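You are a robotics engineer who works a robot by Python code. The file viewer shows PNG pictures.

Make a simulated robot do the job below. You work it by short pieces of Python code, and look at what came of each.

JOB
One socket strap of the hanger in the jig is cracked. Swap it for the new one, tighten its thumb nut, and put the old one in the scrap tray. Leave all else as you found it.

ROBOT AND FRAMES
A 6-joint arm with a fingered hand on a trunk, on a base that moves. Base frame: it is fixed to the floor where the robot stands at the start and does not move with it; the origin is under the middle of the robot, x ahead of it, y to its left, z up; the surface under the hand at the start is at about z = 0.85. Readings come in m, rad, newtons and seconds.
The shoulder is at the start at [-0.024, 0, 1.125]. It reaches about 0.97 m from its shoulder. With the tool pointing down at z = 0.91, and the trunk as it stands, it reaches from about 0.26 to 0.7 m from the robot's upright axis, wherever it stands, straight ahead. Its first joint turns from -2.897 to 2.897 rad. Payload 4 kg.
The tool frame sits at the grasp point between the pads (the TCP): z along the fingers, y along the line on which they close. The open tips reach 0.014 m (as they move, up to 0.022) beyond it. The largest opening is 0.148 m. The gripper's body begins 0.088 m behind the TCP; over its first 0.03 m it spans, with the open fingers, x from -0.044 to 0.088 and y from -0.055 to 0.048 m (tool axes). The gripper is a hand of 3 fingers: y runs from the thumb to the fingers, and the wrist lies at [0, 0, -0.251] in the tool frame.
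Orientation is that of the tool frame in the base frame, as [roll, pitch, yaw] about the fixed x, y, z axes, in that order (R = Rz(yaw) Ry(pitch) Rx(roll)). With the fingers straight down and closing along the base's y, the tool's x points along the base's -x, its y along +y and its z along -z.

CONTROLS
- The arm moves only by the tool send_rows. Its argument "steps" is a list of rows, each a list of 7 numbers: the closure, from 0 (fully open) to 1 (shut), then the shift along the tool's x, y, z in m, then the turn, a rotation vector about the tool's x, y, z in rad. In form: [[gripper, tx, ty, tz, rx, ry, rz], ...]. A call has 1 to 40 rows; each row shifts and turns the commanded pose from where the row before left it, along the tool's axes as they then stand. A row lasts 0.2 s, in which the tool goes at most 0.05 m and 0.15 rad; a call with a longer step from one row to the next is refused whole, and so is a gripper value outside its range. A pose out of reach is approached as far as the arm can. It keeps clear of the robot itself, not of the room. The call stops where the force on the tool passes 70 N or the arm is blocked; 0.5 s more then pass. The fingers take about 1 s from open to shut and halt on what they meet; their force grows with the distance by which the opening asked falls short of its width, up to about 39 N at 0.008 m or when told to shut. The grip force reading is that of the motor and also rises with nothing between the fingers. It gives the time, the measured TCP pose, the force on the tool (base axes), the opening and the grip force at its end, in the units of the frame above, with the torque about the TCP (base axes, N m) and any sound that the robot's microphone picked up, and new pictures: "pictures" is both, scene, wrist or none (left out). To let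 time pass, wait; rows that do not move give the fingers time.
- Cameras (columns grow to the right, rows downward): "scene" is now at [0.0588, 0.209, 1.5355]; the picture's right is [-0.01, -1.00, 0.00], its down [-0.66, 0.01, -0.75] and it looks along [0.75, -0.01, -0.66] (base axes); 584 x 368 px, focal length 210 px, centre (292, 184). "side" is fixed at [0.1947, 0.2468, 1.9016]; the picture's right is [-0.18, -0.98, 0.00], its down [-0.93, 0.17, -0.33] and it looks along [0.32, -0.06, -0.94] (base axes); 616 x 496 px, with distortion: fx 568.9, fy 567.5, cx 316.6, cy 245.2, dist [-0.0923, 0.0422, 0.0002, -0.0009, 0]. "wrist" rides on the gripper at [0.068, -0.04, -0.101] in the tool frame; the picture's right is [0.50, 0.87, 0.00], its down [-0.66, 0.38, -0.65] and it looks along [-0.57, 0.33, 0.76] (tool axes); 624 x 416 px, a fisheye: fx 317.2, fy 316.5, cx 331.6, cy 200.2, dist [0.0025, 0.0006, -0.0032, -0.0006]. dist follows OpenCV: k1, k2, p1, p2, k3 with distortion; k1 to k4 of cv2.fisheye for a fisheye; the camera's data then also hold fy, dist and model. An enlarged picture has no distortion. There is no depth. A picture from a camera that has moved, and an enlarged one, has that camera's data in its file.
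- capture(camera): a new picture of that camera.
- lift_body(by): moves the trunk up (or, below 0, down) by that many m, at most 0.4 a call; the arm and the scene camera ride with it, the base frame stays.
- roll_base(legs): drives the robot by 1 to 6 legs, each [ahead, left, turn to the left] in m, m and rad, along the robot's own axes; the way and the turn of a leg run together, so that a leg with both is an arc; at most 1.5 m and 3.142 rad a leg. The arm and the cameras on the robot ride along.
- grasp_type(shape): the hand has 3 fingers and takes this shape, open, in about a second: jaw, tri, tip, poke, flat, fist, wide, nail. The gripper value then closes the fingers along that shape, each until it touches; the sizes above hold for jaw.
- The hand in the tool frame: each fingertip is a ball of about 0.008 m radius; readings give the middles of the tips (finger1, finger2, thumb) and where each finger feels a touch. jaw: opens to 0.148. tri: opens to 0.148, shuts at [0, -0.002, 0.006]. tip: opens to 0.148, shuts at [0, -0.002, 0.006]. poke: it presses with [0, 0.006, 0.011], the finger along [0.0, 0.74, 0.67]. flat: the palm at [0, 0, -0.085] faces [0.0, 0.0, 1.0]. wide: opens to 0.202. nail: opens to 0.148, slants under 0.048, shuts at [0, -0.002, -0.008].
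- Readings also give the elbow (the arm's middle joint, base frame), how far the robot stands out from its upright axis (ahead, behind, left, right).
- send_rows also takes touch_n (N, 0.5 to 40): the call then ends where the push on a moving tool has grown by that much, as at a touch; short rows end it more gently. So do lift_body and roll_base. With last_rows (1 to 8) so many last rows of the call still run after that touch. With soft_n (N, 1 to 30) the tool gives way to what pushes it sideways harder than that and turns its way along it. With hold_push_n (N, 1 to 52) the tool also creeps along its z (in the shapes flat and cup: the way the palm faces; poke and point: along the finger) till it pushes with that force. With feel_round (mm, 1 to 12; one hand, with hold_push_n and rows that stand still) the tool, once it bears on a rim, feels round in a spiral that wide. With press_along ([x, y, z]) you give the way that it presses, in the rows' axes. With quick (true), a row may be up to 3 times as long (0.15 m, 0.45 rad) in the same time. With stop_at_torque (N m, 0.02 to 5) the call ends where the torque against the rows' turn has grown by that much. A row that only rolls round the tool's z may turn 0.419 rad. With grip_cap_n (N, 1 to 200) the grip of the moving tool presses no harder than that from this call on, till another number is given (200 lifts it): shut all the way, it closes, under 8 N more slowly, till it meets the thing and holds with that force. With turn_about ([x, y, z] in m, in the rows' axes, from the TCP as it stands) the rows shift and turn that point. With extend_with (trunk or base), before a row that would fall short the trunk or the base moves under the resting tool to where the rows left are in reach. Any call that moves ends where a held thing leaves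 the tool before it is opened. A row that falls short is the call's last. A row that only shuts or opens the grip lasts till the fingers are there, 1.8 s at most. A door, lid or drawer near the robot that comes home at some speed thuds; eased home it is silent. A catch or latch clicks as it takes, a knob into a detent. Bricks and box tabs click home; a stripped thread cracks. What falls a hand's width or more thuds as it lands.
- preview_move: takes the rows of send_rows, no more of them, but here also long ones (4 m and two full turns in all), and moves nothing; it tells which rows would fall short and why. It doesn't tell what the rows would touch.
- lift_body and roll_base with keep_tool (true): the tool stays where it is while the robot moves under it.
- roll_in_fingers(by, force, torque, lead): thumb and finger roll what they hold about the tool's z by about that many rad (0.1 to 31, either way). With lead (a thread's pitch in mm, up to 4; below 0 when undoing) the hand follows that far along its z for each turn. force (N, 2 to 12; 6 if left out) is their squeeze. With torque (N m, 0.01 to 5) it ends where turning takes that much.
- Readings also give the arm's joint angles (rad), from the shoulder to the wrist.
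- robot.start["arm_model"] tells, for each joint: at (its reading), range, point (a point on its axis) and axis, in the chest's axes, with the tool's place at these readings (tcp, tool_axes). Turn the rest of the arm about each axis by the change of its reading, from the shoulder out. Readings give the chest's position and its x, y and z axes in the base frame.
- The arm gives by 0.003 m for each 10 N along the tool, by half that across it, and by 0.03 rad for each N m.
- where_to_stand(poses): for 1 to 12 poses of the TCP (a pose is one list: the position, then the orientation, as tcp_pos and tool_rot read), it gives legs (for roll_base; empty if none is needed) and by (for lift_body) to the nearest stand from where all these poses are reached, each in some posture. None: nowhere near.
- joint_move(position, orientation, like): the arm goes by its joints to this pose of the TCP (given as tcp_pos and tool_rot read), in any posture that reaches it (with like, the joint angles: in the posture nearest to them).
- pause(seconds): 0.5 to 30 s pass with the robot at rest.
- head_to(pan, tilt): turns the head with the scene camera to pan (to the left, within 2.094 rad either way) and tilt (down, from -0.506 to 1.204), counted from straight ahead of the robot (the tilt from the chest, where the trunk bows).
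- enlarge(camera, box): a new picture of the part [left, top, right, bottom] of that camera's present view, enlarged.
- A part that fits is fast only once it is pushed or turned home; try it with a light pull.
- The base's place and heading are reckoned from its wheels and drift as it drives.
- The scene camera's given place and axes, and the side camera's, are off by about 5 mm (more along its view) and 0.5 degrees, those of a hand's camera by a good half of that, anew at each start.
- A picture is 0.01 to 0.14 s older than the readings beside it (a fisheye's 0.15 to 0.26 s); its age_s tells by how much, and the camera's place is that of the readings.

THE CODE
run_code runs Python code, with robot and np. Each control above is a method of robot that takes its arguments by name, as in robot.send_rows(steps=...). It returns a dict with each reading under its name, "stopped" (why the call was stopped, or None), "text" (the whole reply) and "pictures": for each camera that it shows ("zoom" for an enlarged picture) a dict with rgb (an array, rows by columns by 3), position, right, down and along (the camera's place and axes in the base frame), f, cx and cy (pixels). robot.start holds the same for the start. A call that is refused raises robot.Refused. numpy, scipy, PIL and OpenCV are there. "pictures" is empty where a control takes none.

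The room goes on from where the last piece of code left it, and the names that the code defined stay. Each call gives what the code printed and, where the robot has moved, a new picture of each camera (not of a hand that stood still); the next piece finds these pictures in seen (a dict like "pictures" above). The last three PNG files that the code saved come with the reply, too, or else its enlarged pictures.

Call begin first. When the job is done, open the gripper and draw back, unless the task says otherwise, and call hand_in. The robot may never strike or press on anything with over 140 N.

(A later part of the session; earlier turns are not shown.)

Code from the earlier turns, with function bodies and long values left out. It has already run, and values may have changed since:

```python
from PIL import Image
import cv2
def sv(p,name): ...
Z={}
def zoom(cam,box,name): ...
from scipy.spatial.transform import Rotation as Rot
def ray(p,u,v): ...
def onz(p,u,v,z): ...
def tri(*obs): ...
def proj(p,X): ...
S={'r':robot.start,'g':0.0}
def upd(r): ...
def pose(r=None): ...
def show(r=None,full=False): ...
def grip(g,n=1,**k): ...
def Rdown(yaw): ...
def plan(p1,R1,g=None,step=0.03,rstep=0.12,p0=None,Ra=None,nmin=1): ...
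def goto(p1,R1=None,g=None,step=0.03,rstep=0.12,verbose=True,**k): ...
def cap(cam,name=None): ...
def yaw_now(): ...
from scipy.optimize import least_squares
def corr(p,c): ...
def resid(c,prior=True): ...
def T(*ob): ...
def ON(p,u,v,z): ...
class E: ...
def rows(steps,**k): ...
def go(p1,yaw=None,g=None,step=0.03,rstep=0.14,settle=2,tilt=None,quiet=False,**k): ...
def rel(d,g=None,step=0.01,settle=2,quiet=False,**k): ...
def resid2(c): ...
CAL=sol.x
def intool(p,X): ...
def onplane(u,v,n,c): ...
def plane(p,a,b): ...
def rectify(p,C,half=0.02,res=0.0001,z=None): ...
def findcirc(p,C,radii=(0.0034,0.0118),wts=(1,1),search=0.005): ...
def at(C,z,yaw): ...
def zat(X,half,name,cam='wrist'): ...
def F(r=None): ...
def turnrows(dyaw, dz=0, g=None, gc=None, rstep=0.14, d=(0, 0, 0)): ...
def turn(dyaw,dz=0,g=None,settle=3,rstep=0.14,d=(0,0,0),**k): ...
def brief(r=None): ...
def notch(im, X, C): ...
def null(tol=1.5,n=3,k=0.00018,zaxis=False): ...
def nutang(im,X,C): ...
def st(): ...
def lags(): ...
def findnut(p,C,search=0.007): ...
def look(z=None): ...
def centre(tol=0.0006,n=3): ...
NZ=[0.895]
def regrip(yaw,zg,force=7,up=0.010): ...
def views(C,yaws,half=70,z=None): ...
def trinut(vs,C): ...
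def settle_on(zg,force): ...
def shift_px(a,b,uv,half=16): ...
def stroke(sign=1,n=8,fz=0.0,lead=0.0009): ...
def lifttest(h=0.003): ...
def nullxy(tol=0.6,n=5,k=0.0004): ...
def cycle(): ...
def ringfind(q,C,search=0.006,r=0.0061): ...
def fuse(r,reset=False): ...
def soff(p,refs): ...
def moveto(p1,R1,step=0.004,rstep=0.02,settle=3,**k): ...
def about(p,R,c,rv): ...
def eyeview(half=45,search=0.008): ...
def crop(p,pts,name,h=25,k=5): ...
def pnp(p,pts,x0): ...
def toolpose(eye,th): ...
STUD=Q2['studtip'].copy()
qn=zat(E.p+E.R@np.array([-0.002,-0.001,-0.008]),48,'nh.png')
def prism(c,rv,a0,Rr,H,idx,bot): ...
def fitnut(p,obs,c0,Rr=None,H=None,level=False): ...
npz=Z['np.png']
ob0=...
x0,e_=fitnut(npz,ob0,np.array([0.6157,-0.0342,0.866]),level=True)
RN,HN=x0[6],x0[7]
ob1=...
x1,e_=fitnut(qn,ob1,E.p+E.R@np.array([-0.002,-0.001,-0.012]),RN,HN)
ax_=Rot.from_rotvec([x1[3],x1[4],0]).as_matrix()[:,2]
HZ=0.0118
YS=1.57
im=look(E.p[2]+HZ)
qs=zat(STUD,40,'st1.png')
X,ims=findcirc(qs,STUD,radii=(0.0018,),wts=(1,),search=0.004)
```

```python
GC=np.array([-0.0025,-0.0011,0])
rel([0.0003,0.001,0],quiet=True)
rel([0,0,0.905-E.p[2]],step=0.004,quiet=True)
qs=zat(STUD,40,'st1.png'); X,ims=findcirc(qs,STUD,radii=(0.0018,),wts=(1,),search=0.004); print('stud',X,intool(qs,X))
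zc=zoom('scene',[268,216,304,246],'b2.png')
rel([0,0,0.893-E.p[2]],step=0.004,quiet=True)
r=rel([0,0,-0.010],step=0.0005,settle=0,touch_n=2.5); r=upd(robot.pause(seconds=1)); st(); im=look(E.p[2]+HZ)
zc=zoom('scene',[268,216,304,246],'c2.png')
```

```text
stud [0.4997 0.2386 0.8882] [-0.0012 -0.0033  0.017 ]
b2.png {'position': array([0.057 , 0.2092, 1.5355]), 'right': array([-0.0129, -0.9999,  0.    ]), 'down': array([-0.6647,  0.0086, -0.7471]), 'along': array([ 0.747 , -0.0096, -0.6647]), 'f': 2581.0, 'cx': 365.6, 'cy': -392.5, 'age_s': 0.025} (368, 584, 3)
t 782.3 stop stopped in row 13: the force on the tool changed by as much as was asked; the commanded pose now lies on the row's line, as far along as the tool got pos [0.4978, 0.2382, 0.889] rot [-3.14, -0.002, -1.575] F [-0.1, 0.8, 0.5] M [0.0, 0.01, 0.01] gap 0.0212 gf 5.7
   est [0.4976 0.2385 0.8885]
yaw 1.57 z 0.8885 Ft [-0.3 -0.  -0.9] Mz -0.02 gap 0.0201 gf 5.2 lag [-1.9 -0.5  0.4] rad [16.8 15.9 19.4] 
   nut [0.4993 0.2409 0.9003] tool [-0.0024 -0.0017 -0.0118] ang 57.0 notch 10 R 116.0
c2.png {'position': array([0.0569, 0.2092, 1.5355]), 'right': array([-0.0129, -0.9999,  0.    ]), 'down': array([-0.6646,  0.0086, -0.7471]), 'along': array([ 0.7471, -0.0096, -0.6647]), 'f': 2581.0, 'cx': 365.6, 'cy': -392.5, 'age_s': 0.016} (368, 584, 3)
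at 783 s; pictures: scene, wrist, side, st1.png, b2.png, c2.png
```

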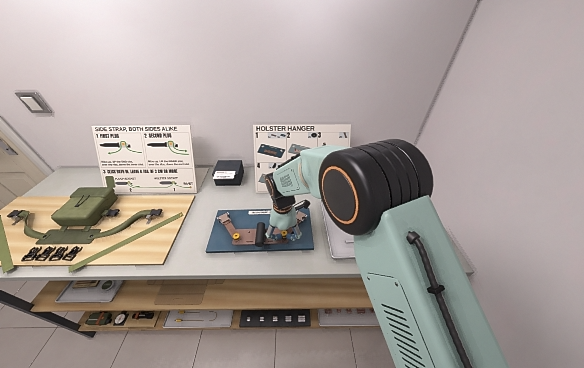

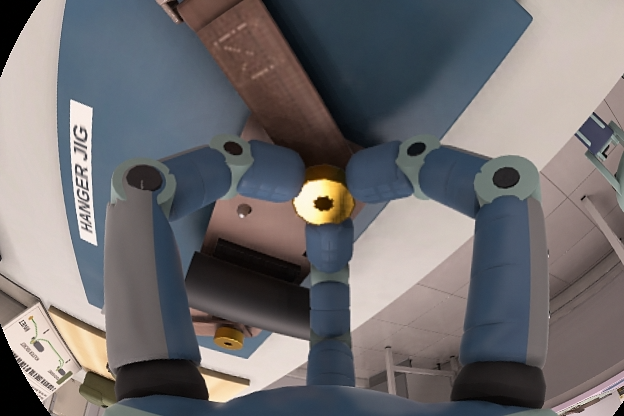

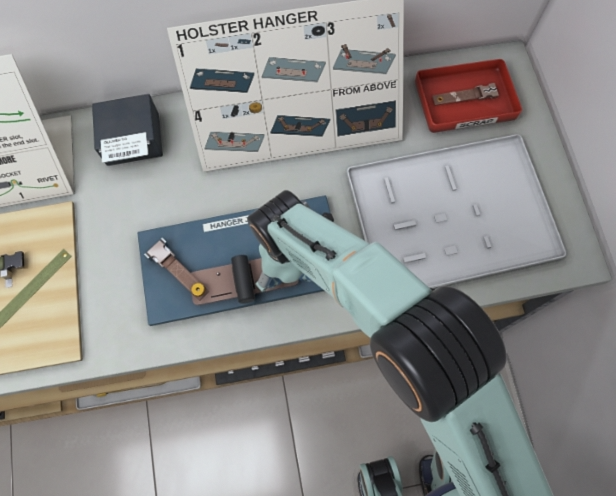

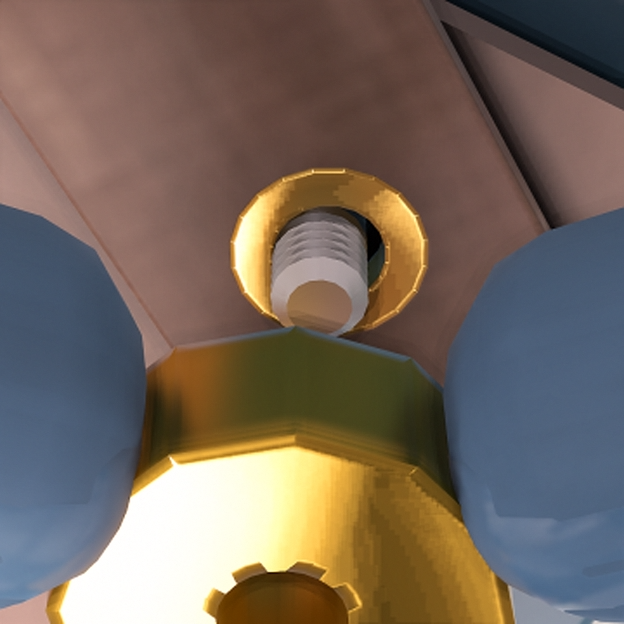

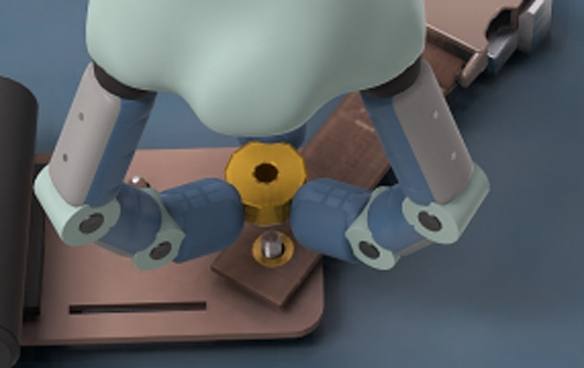

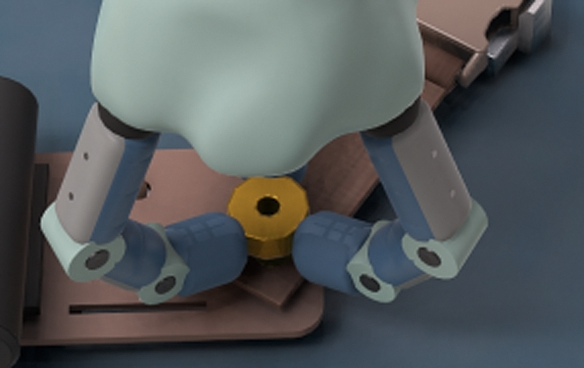

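```python
b2,c2=Z['b2.png'],Z['c2.png']
def holepx(p,guess,h=14):
    u_,v_=int(guess[0]),int(guess[1]); c=p['rgb'][v_-h:v_+h,u_-h:u_+h].astype(float).sum(-1)
    m=c<(c.min()+np.median(c[[0,-1]]))/2; yy,xx=np.nonzero(m); return np.array([xx.mean()+u_-h,yy.mean()+v_-h])
Image.fromarray(np.hstack([cv2.resize(p['rgb'][170:280,215:325],None,fx=6,fy=6,interpolation=cv2.INTER_CUBIC) for p in (b2,c2)])).save('r1.png')
hp=holepx(c2,(268,205),16); print(hp)
sp=onz(b2,271.5,236,0.8885)
for H in (0.0105,0.011,0.012): print(H,(onz(c2,*hp,0.8885+H)-sp)*1e3)
```

```text
[267.6736 205.9525]
0.0105 [ 3.1933  0.9169 10.5   ]
0.011 [ 2.8391  0.8988 11.    ]
0.012 [ 2.1309  0.8626 12.    ]
at 783 s; pictures: r1.png
```

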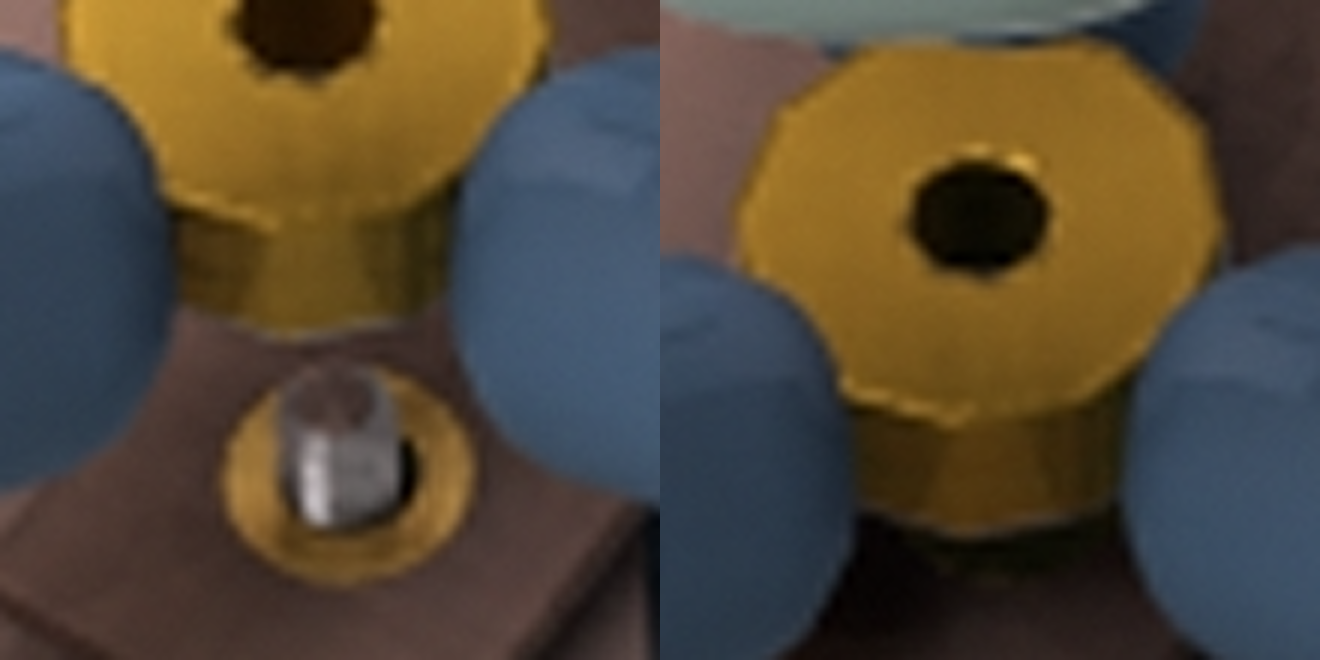

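```python
SP=onz(b2,270.5,235.8,0.8885)
def scenenut(z,name=None):
    q=robot.enlarge(camera='scene',box=[268,216,304,246])['pictures']['zoom']
    for k in ('position','right','down','along'): q[k]=b2[k]
    g=proj(q,[SP[0],SP[1],z]); hp=holepx(q,g,16); hp=holepx(q,hp,16)
    if name: sv(q,name)
    return (onz(q,*hp,z)-SP)*1e3,hp
z_c=E.p[2]
rel([0,0,0.002],step=0.001,quiet=True); o0,hp=scenenut(0.9005+0.002); print(o0,hp)
tgt=o0[:2]+np.array([-2.0,-0.5])
for i in range(4):
    o,hp=scenenut(0.9025); e_=tgt-o[:2]; print(o,hp,e_)
    if np.linalg.norm(e_)<0.4: break
    rel([e_[0]*0.0008,e_[1]*0.0008,0],step=0.001,quiet=True)
r=rel([0,0,-0.007],step=0.0005,settle=0,touch_n=2.5); r=upd(robot.pause(seconds=1)); st(); im=look(E.p[2]+HZ)
print(scenenut(0.8995,'c2.png'))
```

```text
[ 0.9704  0.3583 14.    ] [268.1512 205.0233]
[ 0.9645  0.3701 14.    ] [268.1105 205.0407] [-1.9941 -0.5118]
[-0.6913 -0.1649 14.    ] [269.8546 209.7656] [-0.3383  0.0232]
t 787.6 stop stopped in row 9: the force on the tool changed by as much as was asked; the commanded pose now lies on the row's line, as far along as the tool got pos [0.4965, 0.2383, 0.8884] rot [-3.14, -0.002, -1.575] F [-0.7, 0.1, -0.5] M [-0.02, 0.0, -0.02] gap 0.0205 gf 5.5
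   est [0.4968 0.2373 0.8882]
yaw 1.57 z 0.8882 Ft [-0.1  0.2 -0.2] Mz 0.0 gap 0.0206 gf 4.7 lag [-0.1  1.1 -0.5] rad [16.7 16.5 18.6] 
   nut [0.4984 0.2396 0.9   ] tool [-0.0022 -0.0016 -0.0118] ang 56.0 notch 11 R 117.0
(array([ 0.64  ,  0.1645, 11.    ]), array([269.0516, 212.0229]))
at 789 s; pictures: scene, wrist, side, c2.png
```

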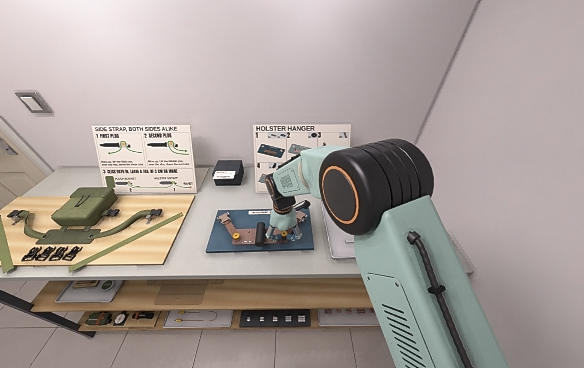

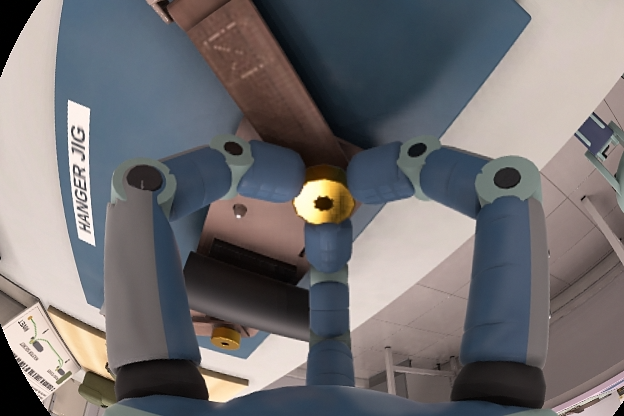

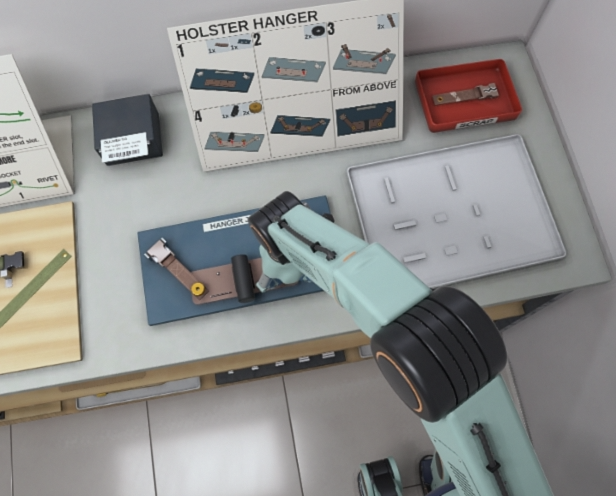

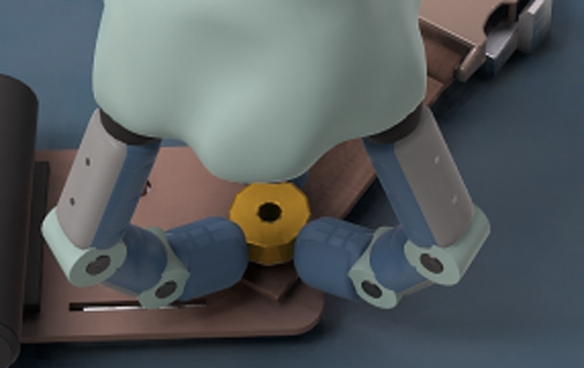

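```python
GC=np.array([-0.0021,-0.0014,0])
for i in range(6):
    if F()[2]>1.8: break
    rel([0,0,-0.0005],settle=5,quiet=True); st()
TIN=[0.0]
for i in range(10):
    f=F(); d=np.clip(f*0.0002,-0.0004,0.0004); d[2]=np.clip((f[2]-2.0)*0.0002,-0.0004,0.0004)
    r=turn(-0.54,d=d,dz=-0.00007,settle=4,stop_at_torque=0.25); TIN[0]+=np.degrees(0.54); st()
    if 'sound' in r: print(r['sound'])
    if i%3==2: look(E.p[2]+HZ)
    if r['stopped'] or np.abs(lags()).max()>6 or np.linalg.norm(F())>8 or abs(r['moment'][2])>0.13: print('break'); break
im=look(E.p[2]+HZ); Image.fromarray(im).save('r1.png'); print(TIN)
```

```text
yaw 1.57 z 0.8877 Ft [ 0.1 -0.1 -0.2] Mz 0.0 gap 0.0206 gf 5.2 lag [-0.1  1.1 -0.5] rad [16.7 16.5 18.6] 
yaw 1.57 z 0.8872 Ft [-0.  -0.2 -1.9] Mz -0.03 gap 0.0206 gf 4.9 lag [-0.1  0.5 -0.5] rad [16.7 16.5 18.6] 
yaw 1.03 z 0.8871 Ft [-1.5 -0.2 -1.4] Mz 0.0 gap 0.0205 gf 7.1 lag [-1.3  0.5 -0.5] rad [15.5 16.5 18.6] 
yaw 0.49 z 0.8867 Ft [-0.8  0.4 -1.8] Mz 0.04 gap 0.0205 gf 5.4 lag [ 0.4  0.6 -0.5] rad [15.8 17.3 18.6] 
yaw -0.05 z 0.8869 Ft [-2.9  0.3 -1. ] Mz 0.01 gap 0.0203 gf 6.9 lag [-0.8  0.6 -0.5] rad [15.5 17.3 18.6] 
   nut [0.4982 0.2397 0.8987] tool [-0.0033 -0.0015 -0.0118] ang 57.0 notch 11 R 124.0
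yaw -0.59 z 0.8865 Ft [-2.8 -0.1 -1.2] Mz 0.0 gap 0.0206 gf 6.9 lag [-0.3  0.6 -0.5] rad [15.4 17.3 18.6] 
yaw -1.13 z 0.8864 Ft [-1.5  0.8 -2.3] Mz 0.04 gap 0.0203 gf 7.0 lag [ 0.1  0.6 -0.5] rad [16.1 17.3 18.6] 
yaw -1.67 z 0.8862 Ft [-1.5  0.6 -1.5] Mz 0.02 gap 0.0215 gf 5.4 lag [ 0.1  0.3 -0.5] rad [16.1 15.7 18.6] 
   nut [0.4977 0.2382 0.898 ] tool [-0.0033 -0.0013 -0.0118] ang 57.0 notch 11 R 124.0
yaw -2.21 z 0.8860 Ft [-2.6  0.4 -1.8] Mz -0.01 gap 0.0206 gf 6.7 lag [ 0.6  0.5 -0.5] rad [13.9 17.4 18.6] 
yaw -2.75 z 0.8860 Ft [-2.4  2.1 -1.1] Mz -0.02 gap 0.0196 gf 7.2 lag [-1.2  0.1 -0.5] rad [16.2 15.8 18.6] 
yaw -3.28 z 0.8859 Ft [-0.8  0.7 -0.6] Mz 0.04 gap 0.02 gf 5.0 lag [ 0.6  0.6 -0.1] rad [16.1 16.6 19.9] 
   nut [0.4964 0.2387 0.8977] tool [-0.0029 -0.0017 -0.0118] ang 56.0 notch 9 R 124.0
yaw -3.83 z 0.8855 Ft [-1.4 -0.3 -2.5] Mz 0.02 gap 0.0196 gf 6.8 lag [-0.9  0.1 -0.2] rad [15.8 15.8 19.3] 
   nut [0.496  0.2392 0.8973] tool [-0.0034 -0.0013 -0.0118] ang 25.0 notch 23 R 123.0
[np.float64(309.3972093706446)]
at 809 s; pictures: scene, wrist, side, r1.png
```

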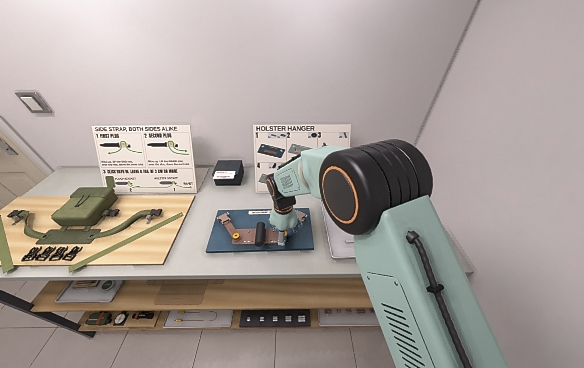

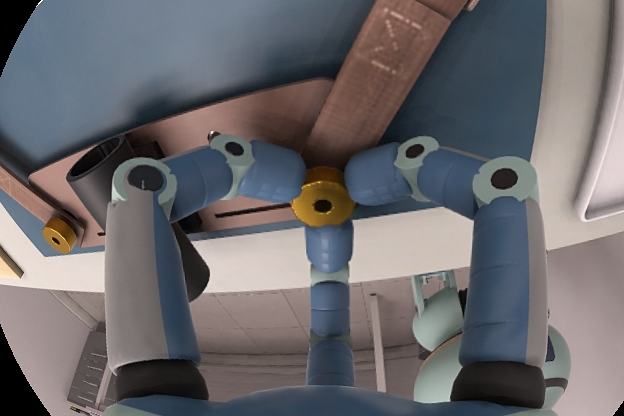

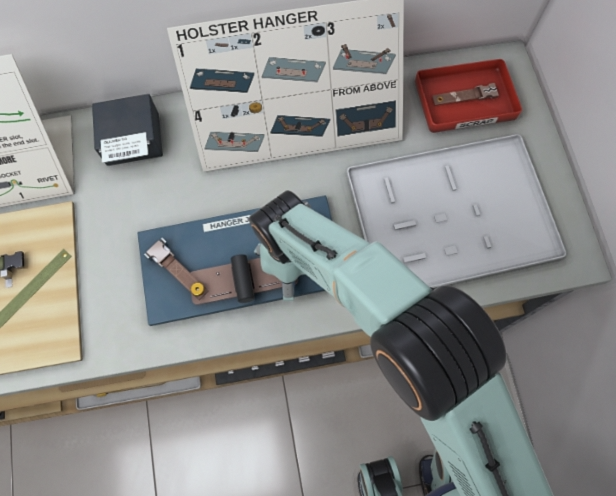

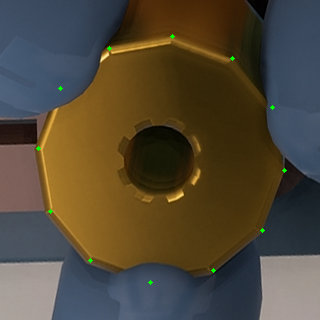

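```python
rel([0,0,0.001],settle=6,quiet=True); nullxy(); st()
a=cap('wrist')
for i in range(3):
    rel([0,0,0.001],settle=3,quiet=True); upd(robot.pause(seconds=1.5)); st()
b=cap('wrist')
print('slot',shift_px(a['rgb'],b['rgb'],(225,215),9),'jig edge/leftnut',shift_px(a['rgb'],b['rgb'],(58,238),12),'strap',shift_px(a['rgb'],b['rgb'],(325,82),10),'nut',shift_px(a['rgb'],b['rgb'],(323,205),10),'tray',shift_px(a['rgb'],b['rgb'],(592,215),12))
Image.fromarray(np.hstack([cv2.resize(x['rgb'][60:260,170:380],None,fx=3,fy=3,interpolation=cv2.INTER_CUBIC) for x in (a,b)])).save('lift.png')
rel([0,0,-0.003],step=0.001,settle=5,quiet=True); st()
```

```text
yaw -3.82 z 0.8864 Ft [-0.4 -0.3 -0.7] Mz 0.01 gap 0.0205 gf 4.7 lag [-0.1  0.1 -0.2] rad [15.6 15.8 19.3] 
yaw -3.82 z 0.8872 Ft [-1.3  1.9  1.5] Mz -0.01 gap 0.0197 gf 6.6 lag [-0.2  0.1 -0.2] rad [16.5 15.8 19.3] 
yaw -3.82 z 0.8881 Ft [-0.9  0.4  1.2] Mz 0.05 gap 0.0202 gf 4.7 lag [-0.2  0.6 -0.2] rad [16.5 16.7 19.3] 
yaw -3.82 z 0.8891 Ft [-0.   0.7  1.2] Mz 0.02 gap 0.0202 gf 5.0 lag [-0.2  0.9 -0.2] rad [16.5 17.2 19.3] 
slot (array([ 1.75, -1.5 ]), 0.99) jig edge/leftnut (array([ 4.  , -0.75]), 0.98) strap (array([ 0.  , -0.75]), 0.99) nut (array([ 0.5 , -1.25]), 0.98) tray (array([-2.75, -2.25]), 0.99)
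yaw -3.82 z 0.8861 Ft [ 0.   0.2 -0.7] Mz 0.02 gap 0.0202 gf 4.7 lag [-0.7 -0.4 -0.2] rad [15.6 15.8 19.5]
at 820 s; pictures: scene, wrist, side, lift.png
```

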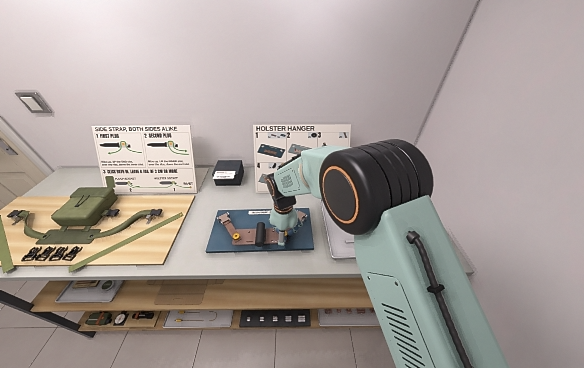

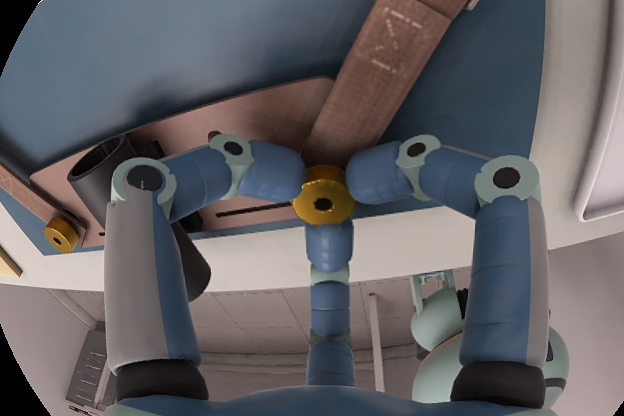

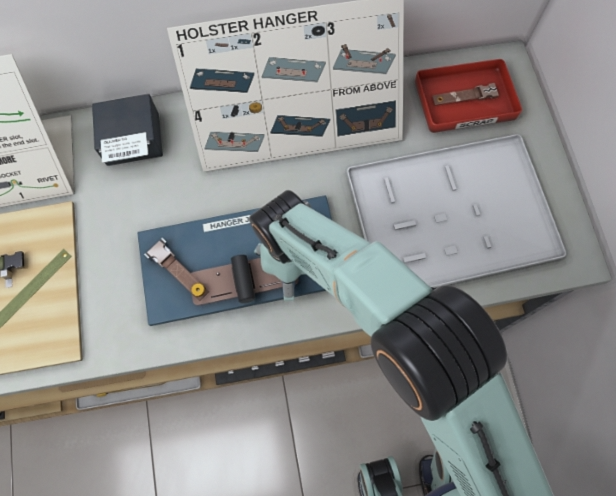

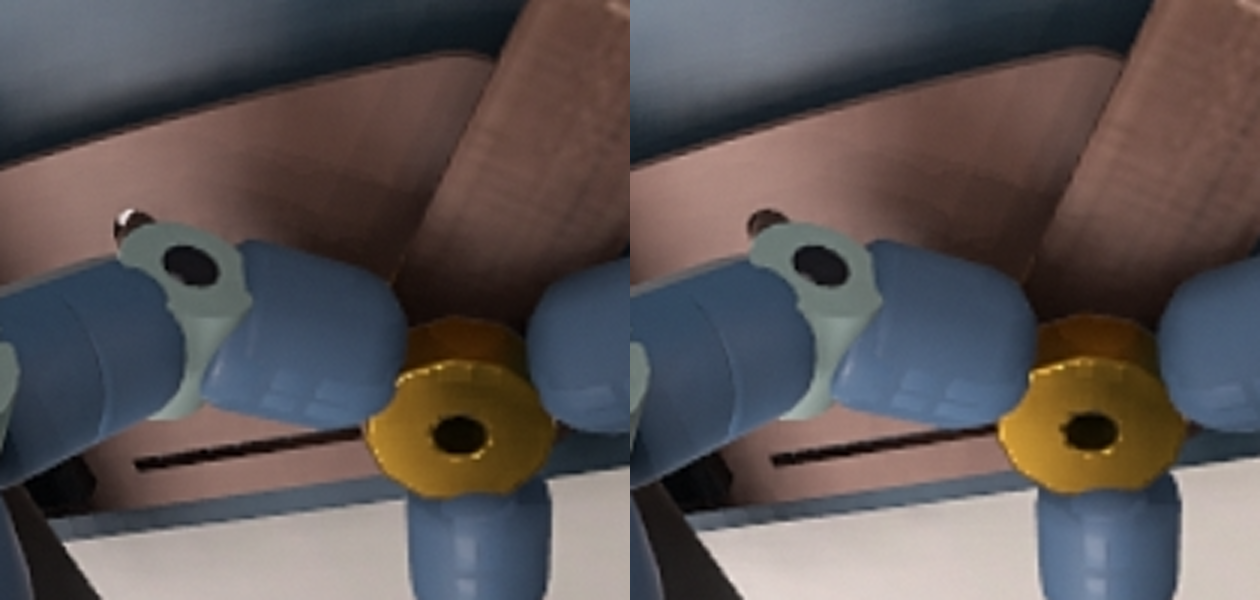

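```python
NUT=np.array([0.4966,0.2388,0.895]); TIN[0]=300
def rundown():
    global GC
    NZ[0]=0.8998-TIN[0]/360*0.0008
    GC=np.array([-0.0003,0.0002,0])
    regrip(1.7,max(0.8842,NZ[0]-0.013)); z0=E.p[2]
    for i in range(8):
        f=F(); d=np.clip(f*0.0002,-0.0005,0.0005); d[2]=np.clip((f[2]-0.5)*0.0002,-0.0003,0.0003)
        if E.p[2]<0.8838: d[2]=max(d[2],0.0001)
        r=turn(-0.7,d=d,dz=-0.00009,settle=4,stop_at_torque=0.14); TIN[0]+=np.degrees(0.7)
        if i%2==1: st()
        if 'sound' in r: print(r['sound'])
        if r['stopped'] or np.abs(lags()).max()>6 or np.linalg.norm(F())>8 or r['moment'][2]>0.1:
            st(); print('resisting; total',TIN[0]); return True
    print('total',TIN[0],'sank',z0-E.p[2]); return False
for k in range(3):
    if rundown(): break
```

```text
nut [0.4988 0.2387 0.8991] tool [ 0.0001 -0.0013 -0.0106] ang 26.0 notch 24 R 116.0
   nut [0.4987 0.2399 0.8991] tool [-0.0015  0.0001 -0.013 ] ang 26.0 notch 24 R 116.0
   nut [0.4982 0.2396 0.8991] tool [-0.0001  0.0006 -0.0131] ang 26.0 notch 24 R 117.0
yaw 1.70 z 0.8860 Ft [ 0.3  0.5 -0.2] Mz 0.01 gap 0.0199 gf 5.1 lag [ 0.3  0.1 -0.4] rad [18.5 16.6 18.3] 
    [[0.012, 0.0044, -0.0081], [-0.0092, 0.0036, -0.0088], [-0.0003, -0.0118, -0.009]]
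yaw 0.30 z 0.8856 Ft [ 0.3 -0.2  0.1] Mz 0.05 gap 0.02 gf 5.4 lag [ 2.2  0.2 -0.4] rad [18.2 16.9 18.3] 
yaw -1.10 z 0.8852 Ft [-1.6 -0.8  0.1] Mz 0.05 gap 0.0198 gf 5.4 lag [ 0.4  0.3 -0.4] rad [17.8 16.1 18.3] 
yaw -2.50 z 0.8849 Ft [-2.5  2.4 -0.1] Mz -0.01 gap 0.0196 gf 6.9 lag [-0.   0.2 -0.4] rad [17.2 17.2 18.3] 
yaw -3.90 z 0.8848 Ft [-0.7  0.3 -0.1] Mz 0.01 gap 0.0201 gf 4.8 lag [-0.4  0.  -0.4] rad [17.7 16.  18.1] 
total 620.856365273261 sank 0.0012090139274076872
   nut [0.4981 0.2405 0.8984] tool [-0.002  -0.0014 -0.0108] ang 70.0 notch 23 R 116.0
   nut [0.498  0.2396 0.8984] tool [ 0.0008  0.0002 -0.0129] ang 70.0 notch 23 R 116.0
   nut [0.4983 0.2403 0.8984] tool [-0.0009 -0.0003 -0.0129] ang 69.0 notch 23 R 116.0
yaw 1.70 z 0.8857 Ft [0.1 2.  0. ] Mz -0.01 gap 0.0203 gf 7.2 lag [ 1.  -0.3  0.4] rad [16.9 16.1 18.7] 
    [[0.0106, 0.0047, -0.0076], [-0.0099, 0.0043, -0.0086], [-0.0008, -0.0124, -0.0092]]
yaw 0.30 z 0.8853 Ft [-0.5  0.4  0.3] Mz 0.03 gap 0.02 gf 4.7 lag [-0.5  1.5 -0.5] rad [17.  16.8 18.7] 
yaw -1.10 z 0.8849 Ft [-1.5 -0.1 -0.3] Mz -0.01 gap 0.0201 gf 5.0 lag [-0.2  1.8 -0.5] rad [16.5 16.6 18.7] 
yaw -2.50 z 0.8847 Ft [-2.6  2.5  0.3] Mz 0.03 gap 0.0205 gf 7.1 lag [-0.2  1.8 -0.6] rad [16.5 16.6 17.9] 
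yaw -3.90 z 0.8844 Ft [-1.4  2.6 -0.1] Mz 0.04 gap 0.0202 gf 7.6 lag [-0.2  1.8 -0.6] rad [16.5 16.6 17.9] 
total 941.7127305465219 sank 0.0013090278260862176
   nut [0.4976 0.2398 0.8977] tool [-0.0012 -0.0008 -0.0112] ang 22.0 notch 21 R 116.0
   nut [0.4978 0.2398 0.8977] tool [-0.0001  0.0002 -0.0131] ang 22.0 notch 21 R 116.0
yaw 1.69 z 0.8846 Ft [ 0.7  1.  -0. ] Mz 0.0 gap 0.0199 gf 5.6 lag [-0.2 -0.3 -0.3] rad [17.7 17.9 17.9] 
    [[0.0096, 0.005, -0.0077], [-0.0093, 0.0049, -0.0081], [-0.0014, -0.0121, -0.0082]]
yaw 0.30 z 0.8839 Ft [-0.4  0.4 -0. ] Mz 0.03 gap 0.0199 gf 5.1 lag [-0.5 -0.1  0. ] rad [17.5 17.5 18.9] 
yaw -1.10 z 0.8837 Ft [-2.9  1.6 -0.2] Mz 0.03 gap 0.0201 gf 6.9 lag [ 0.2 -0.1  0.3] rad [15.2 17.5 18.7] 
yaw -2.50 z 0.8838 Ft [-1.7  1.9  0.1] Mz 0.04 gap 0.0201 gf 6.9 lag [-0.6 -0.1 -0.3] rad [16.2 17.5 17.6] 
yaw -3.90 z 0.8840 Ft [-0.2  2.4  0.1] Mz 0.03 gap 0.0204 gf 6.8 lag [-0.8 -0.1 -0.3] rad [17.4 17.5 17.6] 
total 1262.569095819783 sank 0.000541338085794485
at 919 s; pictures: scene, wrist, side, 1401_zoom.png, 1437_zoom.png, 1441_zoom.png
```

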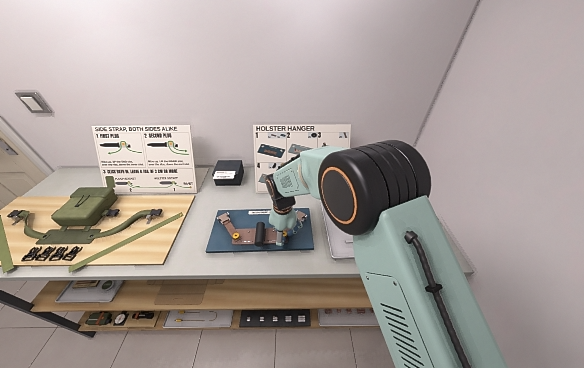

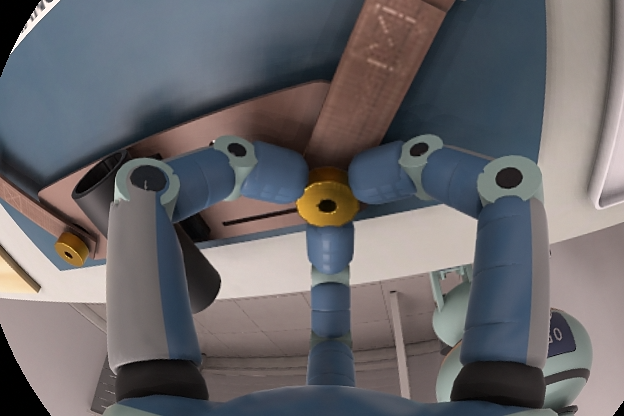

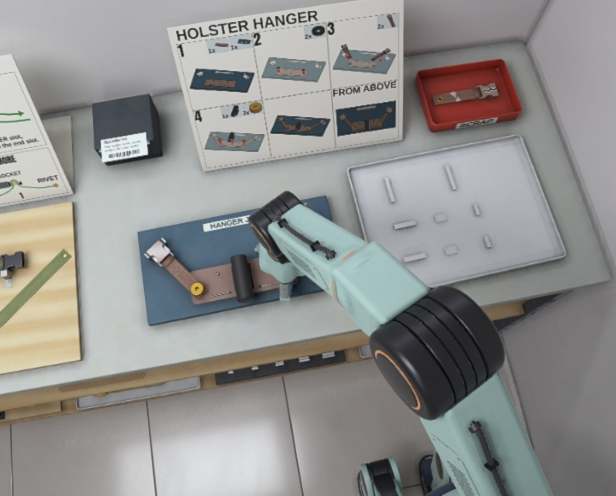

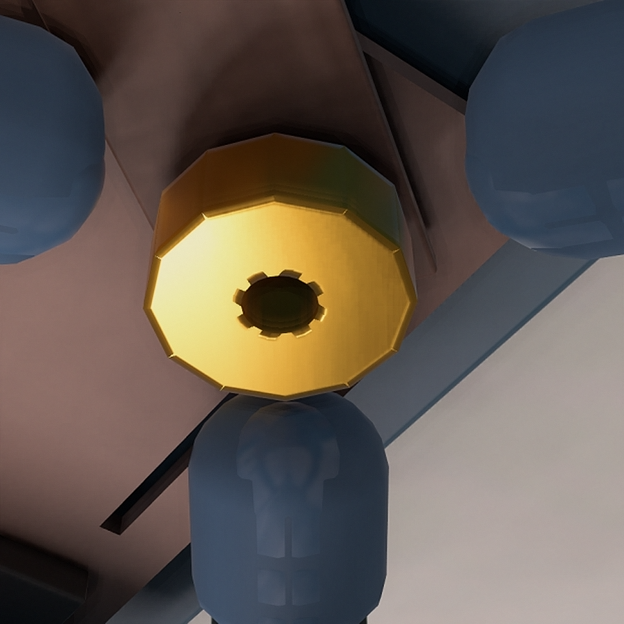

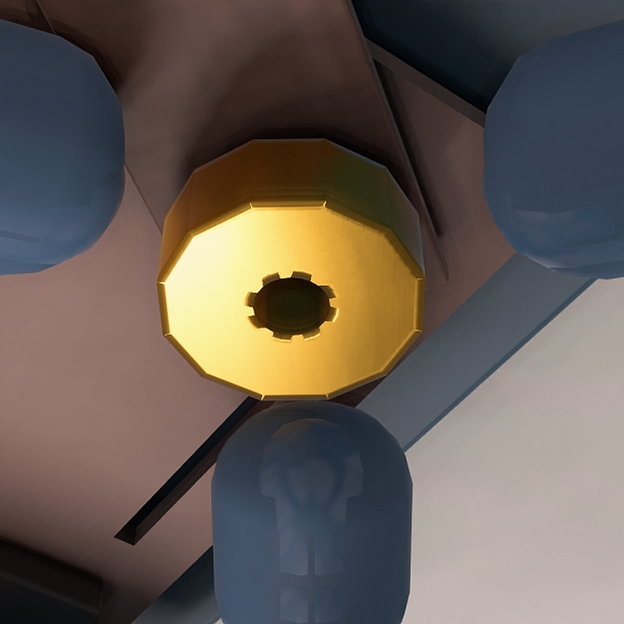

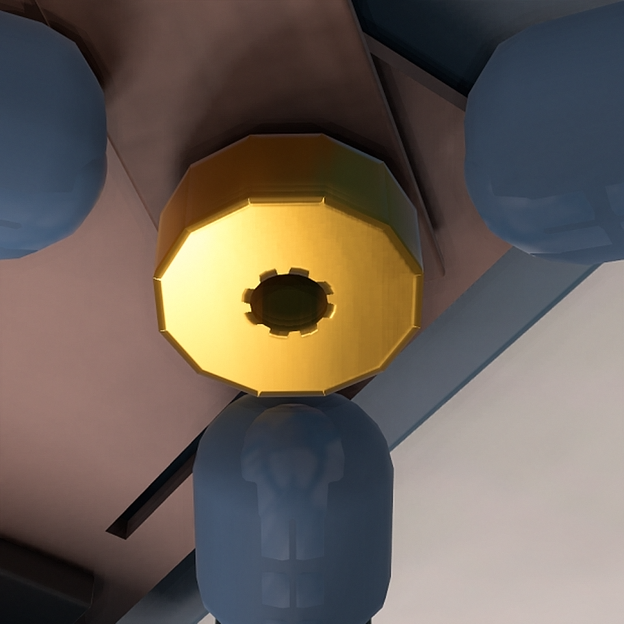

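```python
for k in range(3):
    if rundown(): break
im=look(0.8958); Image.fromarray(im).save('r1.png')
```

```text
nut [0.4978 0.2399 0.897 ] tool [-0.0011 -0.0008 -0.0109] ang 68.0 notch 23 R 116.0
   nut [0.4987 0.2407 0.897 ] tool [-0.001  -0.001  -0.0126] ang 68.0 notch 22 R 116.0
   nut [0.4975 0.2407 0.897 ] tool [-0.0005  0.0014 -0.0126] ang 70.0 notch 22 R 117.0
yaw 1.70 z 0.8841 Ft [ 0.7  0.2 -0.8] Mz -0.02 gap 0.0201 gf 5.3 lag [-0.9  0.4  0.2] rad [18.2 16.5 18. ] 
    [[0.012, 0.0059, -0.0081], [-0.0099, 0.0043, -0.0093], [-0.0012, -0.0116, -0.0084]]
yaw 0.30 z 0.8840 Ft [ 0.2 -0.   0. ] Mz 0.02 gap 0.0201 gf 4.6 lag [ 0.6 -0.8  0.4] rad [17.3 16.5 18.5] 
yaw -1.10 z 0.8838 Ft [-0.9  0.3  0.1] Mz 0.02 gap 0.0198 gf 4.2 lag [ 0.3 -0.8  0.4] rad [17.4 16.5 18.5] 
yaw -2.50 z 0.8835 Ft [-2.1  1.9 -0. ] Mz 0.0 gap 0.0197 gf 7.0 lag [1.2 0.7 0.4] rad [16.7 17.  18.5] 
yaw -3.90 z 0.8833 Ft [-0.3  0.7  0.2] Mz 0.04 gap 0.0199 gf 4.9 lag [0.6 0.1 0.4] rad [17.6 15.2 18.5] 
total 1583.4254610930439 sank 0.0007226810156468755
   nut [0.4981 0.2406 0.8963] tool [-0.0021 -0.0017 -0.0099] ang 25.0 notch 23 R 116.0
   nut [0.4981 0.2408 0.8963] tool [-0.0007  0.0002 -0.0121] ang 24.0 notch 23 R 116.0
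yaw 1.70 z 0.8842 Ft [0.9 1.9 0. ] Mz 0.01 gap 0.0198 gf 6.9 lag [ 0.7 -0.5 -0.2] rad [18.3 17.9 17. ] 
    [[0.0093, 0.0051, -0.0076], [-0.0097, 0.0049, -0.0086], [-0.0013, -0.0122, -0.0091]]
yaw 0.30 z 0.8837 Ft [-0.3  0.2 -0.1] Mz 0.04 gap 0.0199 gf 5.0 lag [-1.1  0.7 -0.4] rad [16.9 17.2 18.7] 
yaw -1.11 z 0.8837 Ft [-2.2  2.   0.5] Mz 0.11 gap 0.0199 gf 6.5 lag [-1.4  0.7 -0.4] rad [15.2 17.2 18.7] 
yaw -1.11 z 0.8837 Ft [-2.2  2.   0.5] Mz 0.11 gap 0.0199 gf 6.5 lag [-1.4  0.7 -0.4] rad [15.2 17.2 18.7] 
resisting; total 1743.8536437296743
   nut [0.4967 0.2389 0.8958] tool [-0.0015 -0.0013 -0.0121] ang 56.0 notch 10 R 123.0
at 978 s; pictures: scene, wrist, side, r1.png
```

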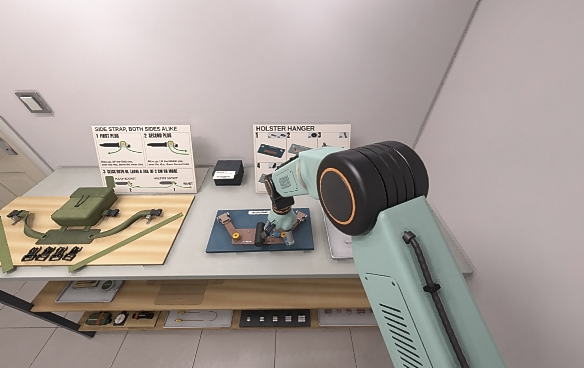

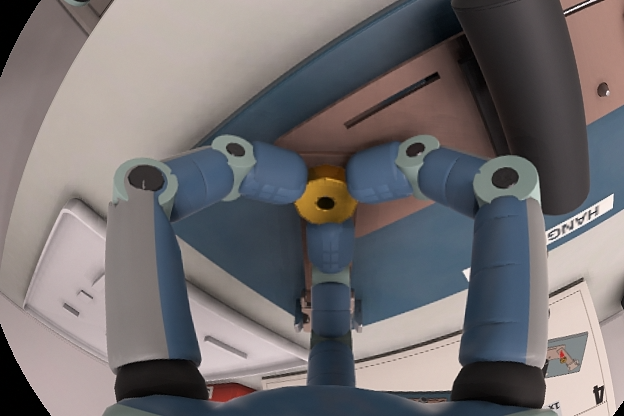

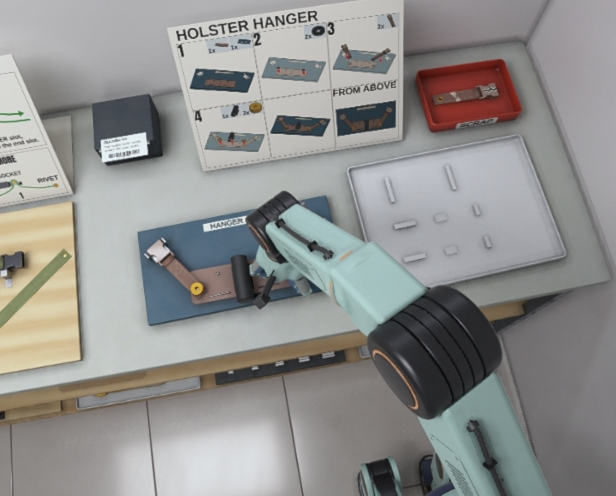

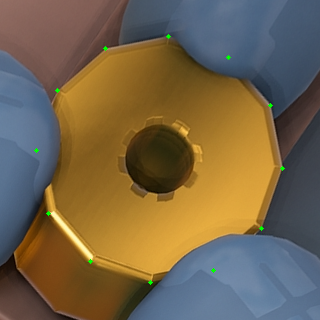

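```python
NZ[0]=0.8955; GC=np.array([-0.0003,0.0003,0]); NUT=np.array([0.4972,0.2392,0.895])
ims=[regrip(1.2,0.8838,force=15)]; grip(1.0,4); st()
def mz(n=3):
    return float(np.mean([S['r']['moment'][2]]+[upd(robot.pause(seconds=0.5))['moment'][2] for _ in range(n)]))
for i in range(22):
    ft=E.R.T@F(); d=np.array([(ft[0]+3)*0.0002,(ft[1]-2)*0.0001,0]); d=np.clip(d,-0.0005,0.0005)
    r=turn(-0.1,d=E.R@d,stop_at_torque=0.4); m=mz(2); st(); print('      Mz mean %.3f'%m,'touch z',[None if t is None else t[2] for t in S['r'].get('touch',[])],r.get('sound',''))
    if i%3==2: ims.append(look(NZ[0]))
    if r['stopped'] or m>0.33 or np.abs(lags()).max()>6.5 or np.linalg.norm(F()[:2])>9: break
ims.append(look(NZ[0]))
Image.fromarray(np.hstack(ims[-5:])).save('r1.png')
```

```text
nut [0.4973 0.2407 0.8955] tool [-0.0017  0.0003 -0.0099] ang 55.0 notch 10 R 116.0
   nut [0.4965 0.2404 0.8955] tool [ 0.0002  0.0009 -0.0115] ang 56.0 notch 10 R 116.0
   nut [0.4957 0.24   0.8955] tool [ 0.0002  0.0008 -0.0117] ang 56.0 notch 10 R 116.0
yaw 1.20 z 0.8839 Ft [-0.2  0.2  0.1] Mz 0.01 gap 0.0192 gf 10.5 lag [0.2 1.  0.5] rad [15.3 17.2 17. ] 
    [[0.01, 0.0048, -0.0094], [-0.0095, 0.0061, -0.009], [0.0007, -0.0119, -0.0093]]
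yaw 1.20 z 0.8839 Ft [-0.1  0.2 -0.2] Mz -0.03 gap 0.0191 gf 10.8 lag [-1.   1.   0.5] rad [17.2 17.2 17. ] 
yaw 1.11 z 0.8840 Ft [-2.2  1.1  0.2] Mz 0.05 gap 0.0189 gf 14.7 lag [-1.5  1.   0.5] rad [16.8 17.2 17. ] 
      Mz mean 0.070 touch z [-0.0086, -0.0071, -0.0087] 
yaw 1.01 z 0.8840 Ft [-1.8 -1.1  0.4] Mz 0.13 gap 0.019 gf 14.7 lag [-1.5  0.   0.8] rad [16.8 16.5 18.3] 
      Mz mean 0.120 touch z [-0.0092, -0.0068, -0.0094] 
yaw 0.91 z 0.8840 Ft [-2.4  0.8  0.2] Mz 0.12 gap 0.019 gf 14.9 lag [-0.1  1.7  0.4] rad [16.2 16.7 17.3] 
      Mz mean 0.120 touch z [-0.0085, -0.0083, -0.0094] 
   nut [0.4966 0.2399 0.8955] tool [-0.0011  0.0002 -0.0115] ang 46.0 notch 43 R 117.0
yaw 0.81 z 0.8841 Ft [-2.6  1.2  0.1] Mz 0.12 gap 0.019 gf 14.8 lag [-0.1  0.7  0.4] rad [16.2 15.6 17.3] 
      Mz mean 0.127 touch z [-0.0093, -0.0087, -0.009] 
yaw 0.70 z 0.8841 Ft [-0.7  0.1 -0.1] Mz 0.13 gap 0.019 gf 15.0 lag [-0.8 -0.3  0.4] rad [16.5 16.5 17.3] 
      Mz mean 0.133 touch z [-0.009, -0.0087, -0.0093] 
yaw 0.60 z 0.8840 Ft [-1.2  1.4  0.2] Mz 0.11 gap 0.0193 gf 14.4 lag [-1.3  0.4  0.4] rad [15.4 16.7 17.3] 
      Mz mean 0.097 touch z [-0.0094, -0.0089, -0.0099] 
   nut [0.4972 0.2402 0.8955] tool [-0.002   0.0008 -0.0115] ang 35.0 notch 35 R 116.0
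yaw 0.50 z 0.8839 Ft [0.3 0.  0.2] Mz 0.13 gap 0.0181 gf 15.0 lag [-1.4  0.2  0.4] rad [14.7 16.9 17.3] 
      Mz mean 0.103 touch z [-0.0094, -0.0089, -0.0086] 
yaw 0.41 z 0.8840 Ft [0.5 0.6 0.3] Mz 0.19 gap 0.0184 gf 14.6 lag [0.5 1.7 0.4] rad [14.8 17.8 17.3] 
      Mz mean 0.177 touch z [-0.0082, -0.0086, -0.0086] 
yaw 0.31 z 0.8840 Ft [-0.7  2.2 -0.2] Mz 0.16 gap 0.0187 gf 14.8 lag [0.1 1.7 0.4] rad [14.7 17.8 16.3] 
      Mz mean 0.163 touch z [-0.0097, -0.0087, -0.0087] 
   nut [0.4983 0.2395 0.8955] tool [-0.0039  0.001  -0.0114] ang 24.0 notch 23 R 124.0
yaw 0.21 z 0.8840 Ft [-1.   2.8 -0. ] Mz 0.2 gap 0.0187 gf 15.3 lag [0.1 1.7 0.4] rad [14.7 17.8 16.3] 
      Mz mean 0.183 touch z [-0.0095, -0.0095, -0.0091] 
yaw 0.10 z 0.8840 Ft [-2.6  3.7  0.3] Mz 0.15 gap 0.0188 gf 15.2 lag [ 0.2 -0.5  0.4] rad [15.4 18.3 16.3] 
      Mz mean 0.180 touch z [-0.0092, -0.0093, -0.009] 
yaw 0.01 z 0.8841 Ft [-0.7  1.5  0.3] Mz 0.2 gap 0.0183 gf 14.7 lag [ 0.7 -0.2  0.4] rad [15.2 18.8 16.3] 
      Mz mean 0.203 touch z [-0.0092, -0.0084, -0.0095] 
   nut [0.4979 0.2389 0.8955] tool [-0.0041  0.0011 -0.0114] ang 14.0 notch 13 R 124.0
yaw -0.10 z 0.8841 Ft [-0.7  3.9 -0.2] Mz 0.19 gap 0.0182 gf 15.4 lag [ 0.7 -0.2  0.4] rad [15.2 18.8 16.3] 
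      Mz mean 0.210 touch z [-0.0094, -0.0081, -0.009] 
yaw -0.19 z 0.8841 Ft [-1.3  4.2 -0.3] Mz 0.14 gap 0.0183 gf 15.0 lag [ 4.  -0.1  0.2] rad [14.9 18.  17.5] 
      Mz mean 0.183 touch z [-0.0088, -0.0083, -0.008] 
yaw -0.30 z 0.8841 Ft [-3.6  7.6  0.1] Mz 0.16 gap 0.0183 gf 15.2 lag [ 4.7 -0.9  0.2] rad [15.5 16.8 17.5] 
      Mz mean 0.167 touch z [-0.0091, -0.0085, -0.0078] 
   nut [0.496  0.2377 0.8955] tool [-0.0032  0.0001 -0.0114] ang 6.0 notch 2 R 124.0
yaw -0.39 z 0.8841 Ft [-3.6  7.5  0.2] Mz 0.15 gap 0.0184 gf 15.4 lag [ 2.1 -1.6 -0.1] rad [15.1 16.5 17.2] 
      Mz mean 0.143 touch z [-0.009, -0.0087, -0.009] 
yaw -0.49 z 0.8839 Ft [-4.7  5.8 -0. ] Mz 0.21 gap 0.0185 gf 14.8 lag [-0.6 -2.4 -0.3] rad [15.1 14.5 17.9] 
      Mz mean 0.210 touch z [-0.0085, -0.0078, -0.009] 
yaw -0.59 z 0.8839 Ft [-4.9  6.6  0.4] Mz 0.25 gap 0.0187 gf 14.6 lag [-1.1 -2.4  0.1] rad [16.  14.5 17.3] 
      Mz mean 0.237 touch z [-0.0089, -0.0082, -0.0087] 
   nut [0.4957 0.2382 0.8955] tool [-0.0018 -0.0011 -0.0116] ang 1.0 notch 1 R 124.0
yaw -0.69 z 0.8839 Ft [-2.5  5.1 -0.4] Mz 0.21 gap 0.0189 gf 15.2 lag [-1.1 -2.4 -0.1] rad [16.  14.5 17.8] 
      Mz mean 0.223 touch z [-0.0094, -0.0082, -0.0089] 
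yaw -0.79 z 0.8840 Ft [-4.2  5.1  0.3] Mz 0.28 gap 0.019 gf 15.2 lag [-1.2 -2.4 -0.5] rad [15.6 14.5 19.1] 
      Mz mean 0.280 touch z [-0.0088, -0.0092, -0.0088] 
yaw -0.89 z 0.8840 Ft [-3.2  3.9 -0.3] Mz 0.27 gap 0.0192 gf 15.4 lag [-1.7 -2.4 -0.5] rad [14.8 14.5 19.1] 
      Mz mean 0.267 touch z [-0.0092, -0.009, -0.0094] 
   nut [0.4965 0.2382 0.8955] tool [-0.0019 -0.0015 -0.0115] ang 77.0 notch 31 R 124.0
yaw -0.99 z 0.8840 Ft [2.  3.6 0.1] Mz 0.16 gap 0.0189 gf 14.9 lag [-0.9 -2.9 -0.5] rad [13.7 16.7 19.1] 
      Mz mean 0.213 touch z [-0.009, -0.0089, -0.0088] 
   nut [0.4976 0.2367 0.8955] tool [-0.004  -0.0015 -0.0115] ang 76.0 notch 29 R 123.0
at 1035 s; pictures: scene, wrist, side, r1.png
```

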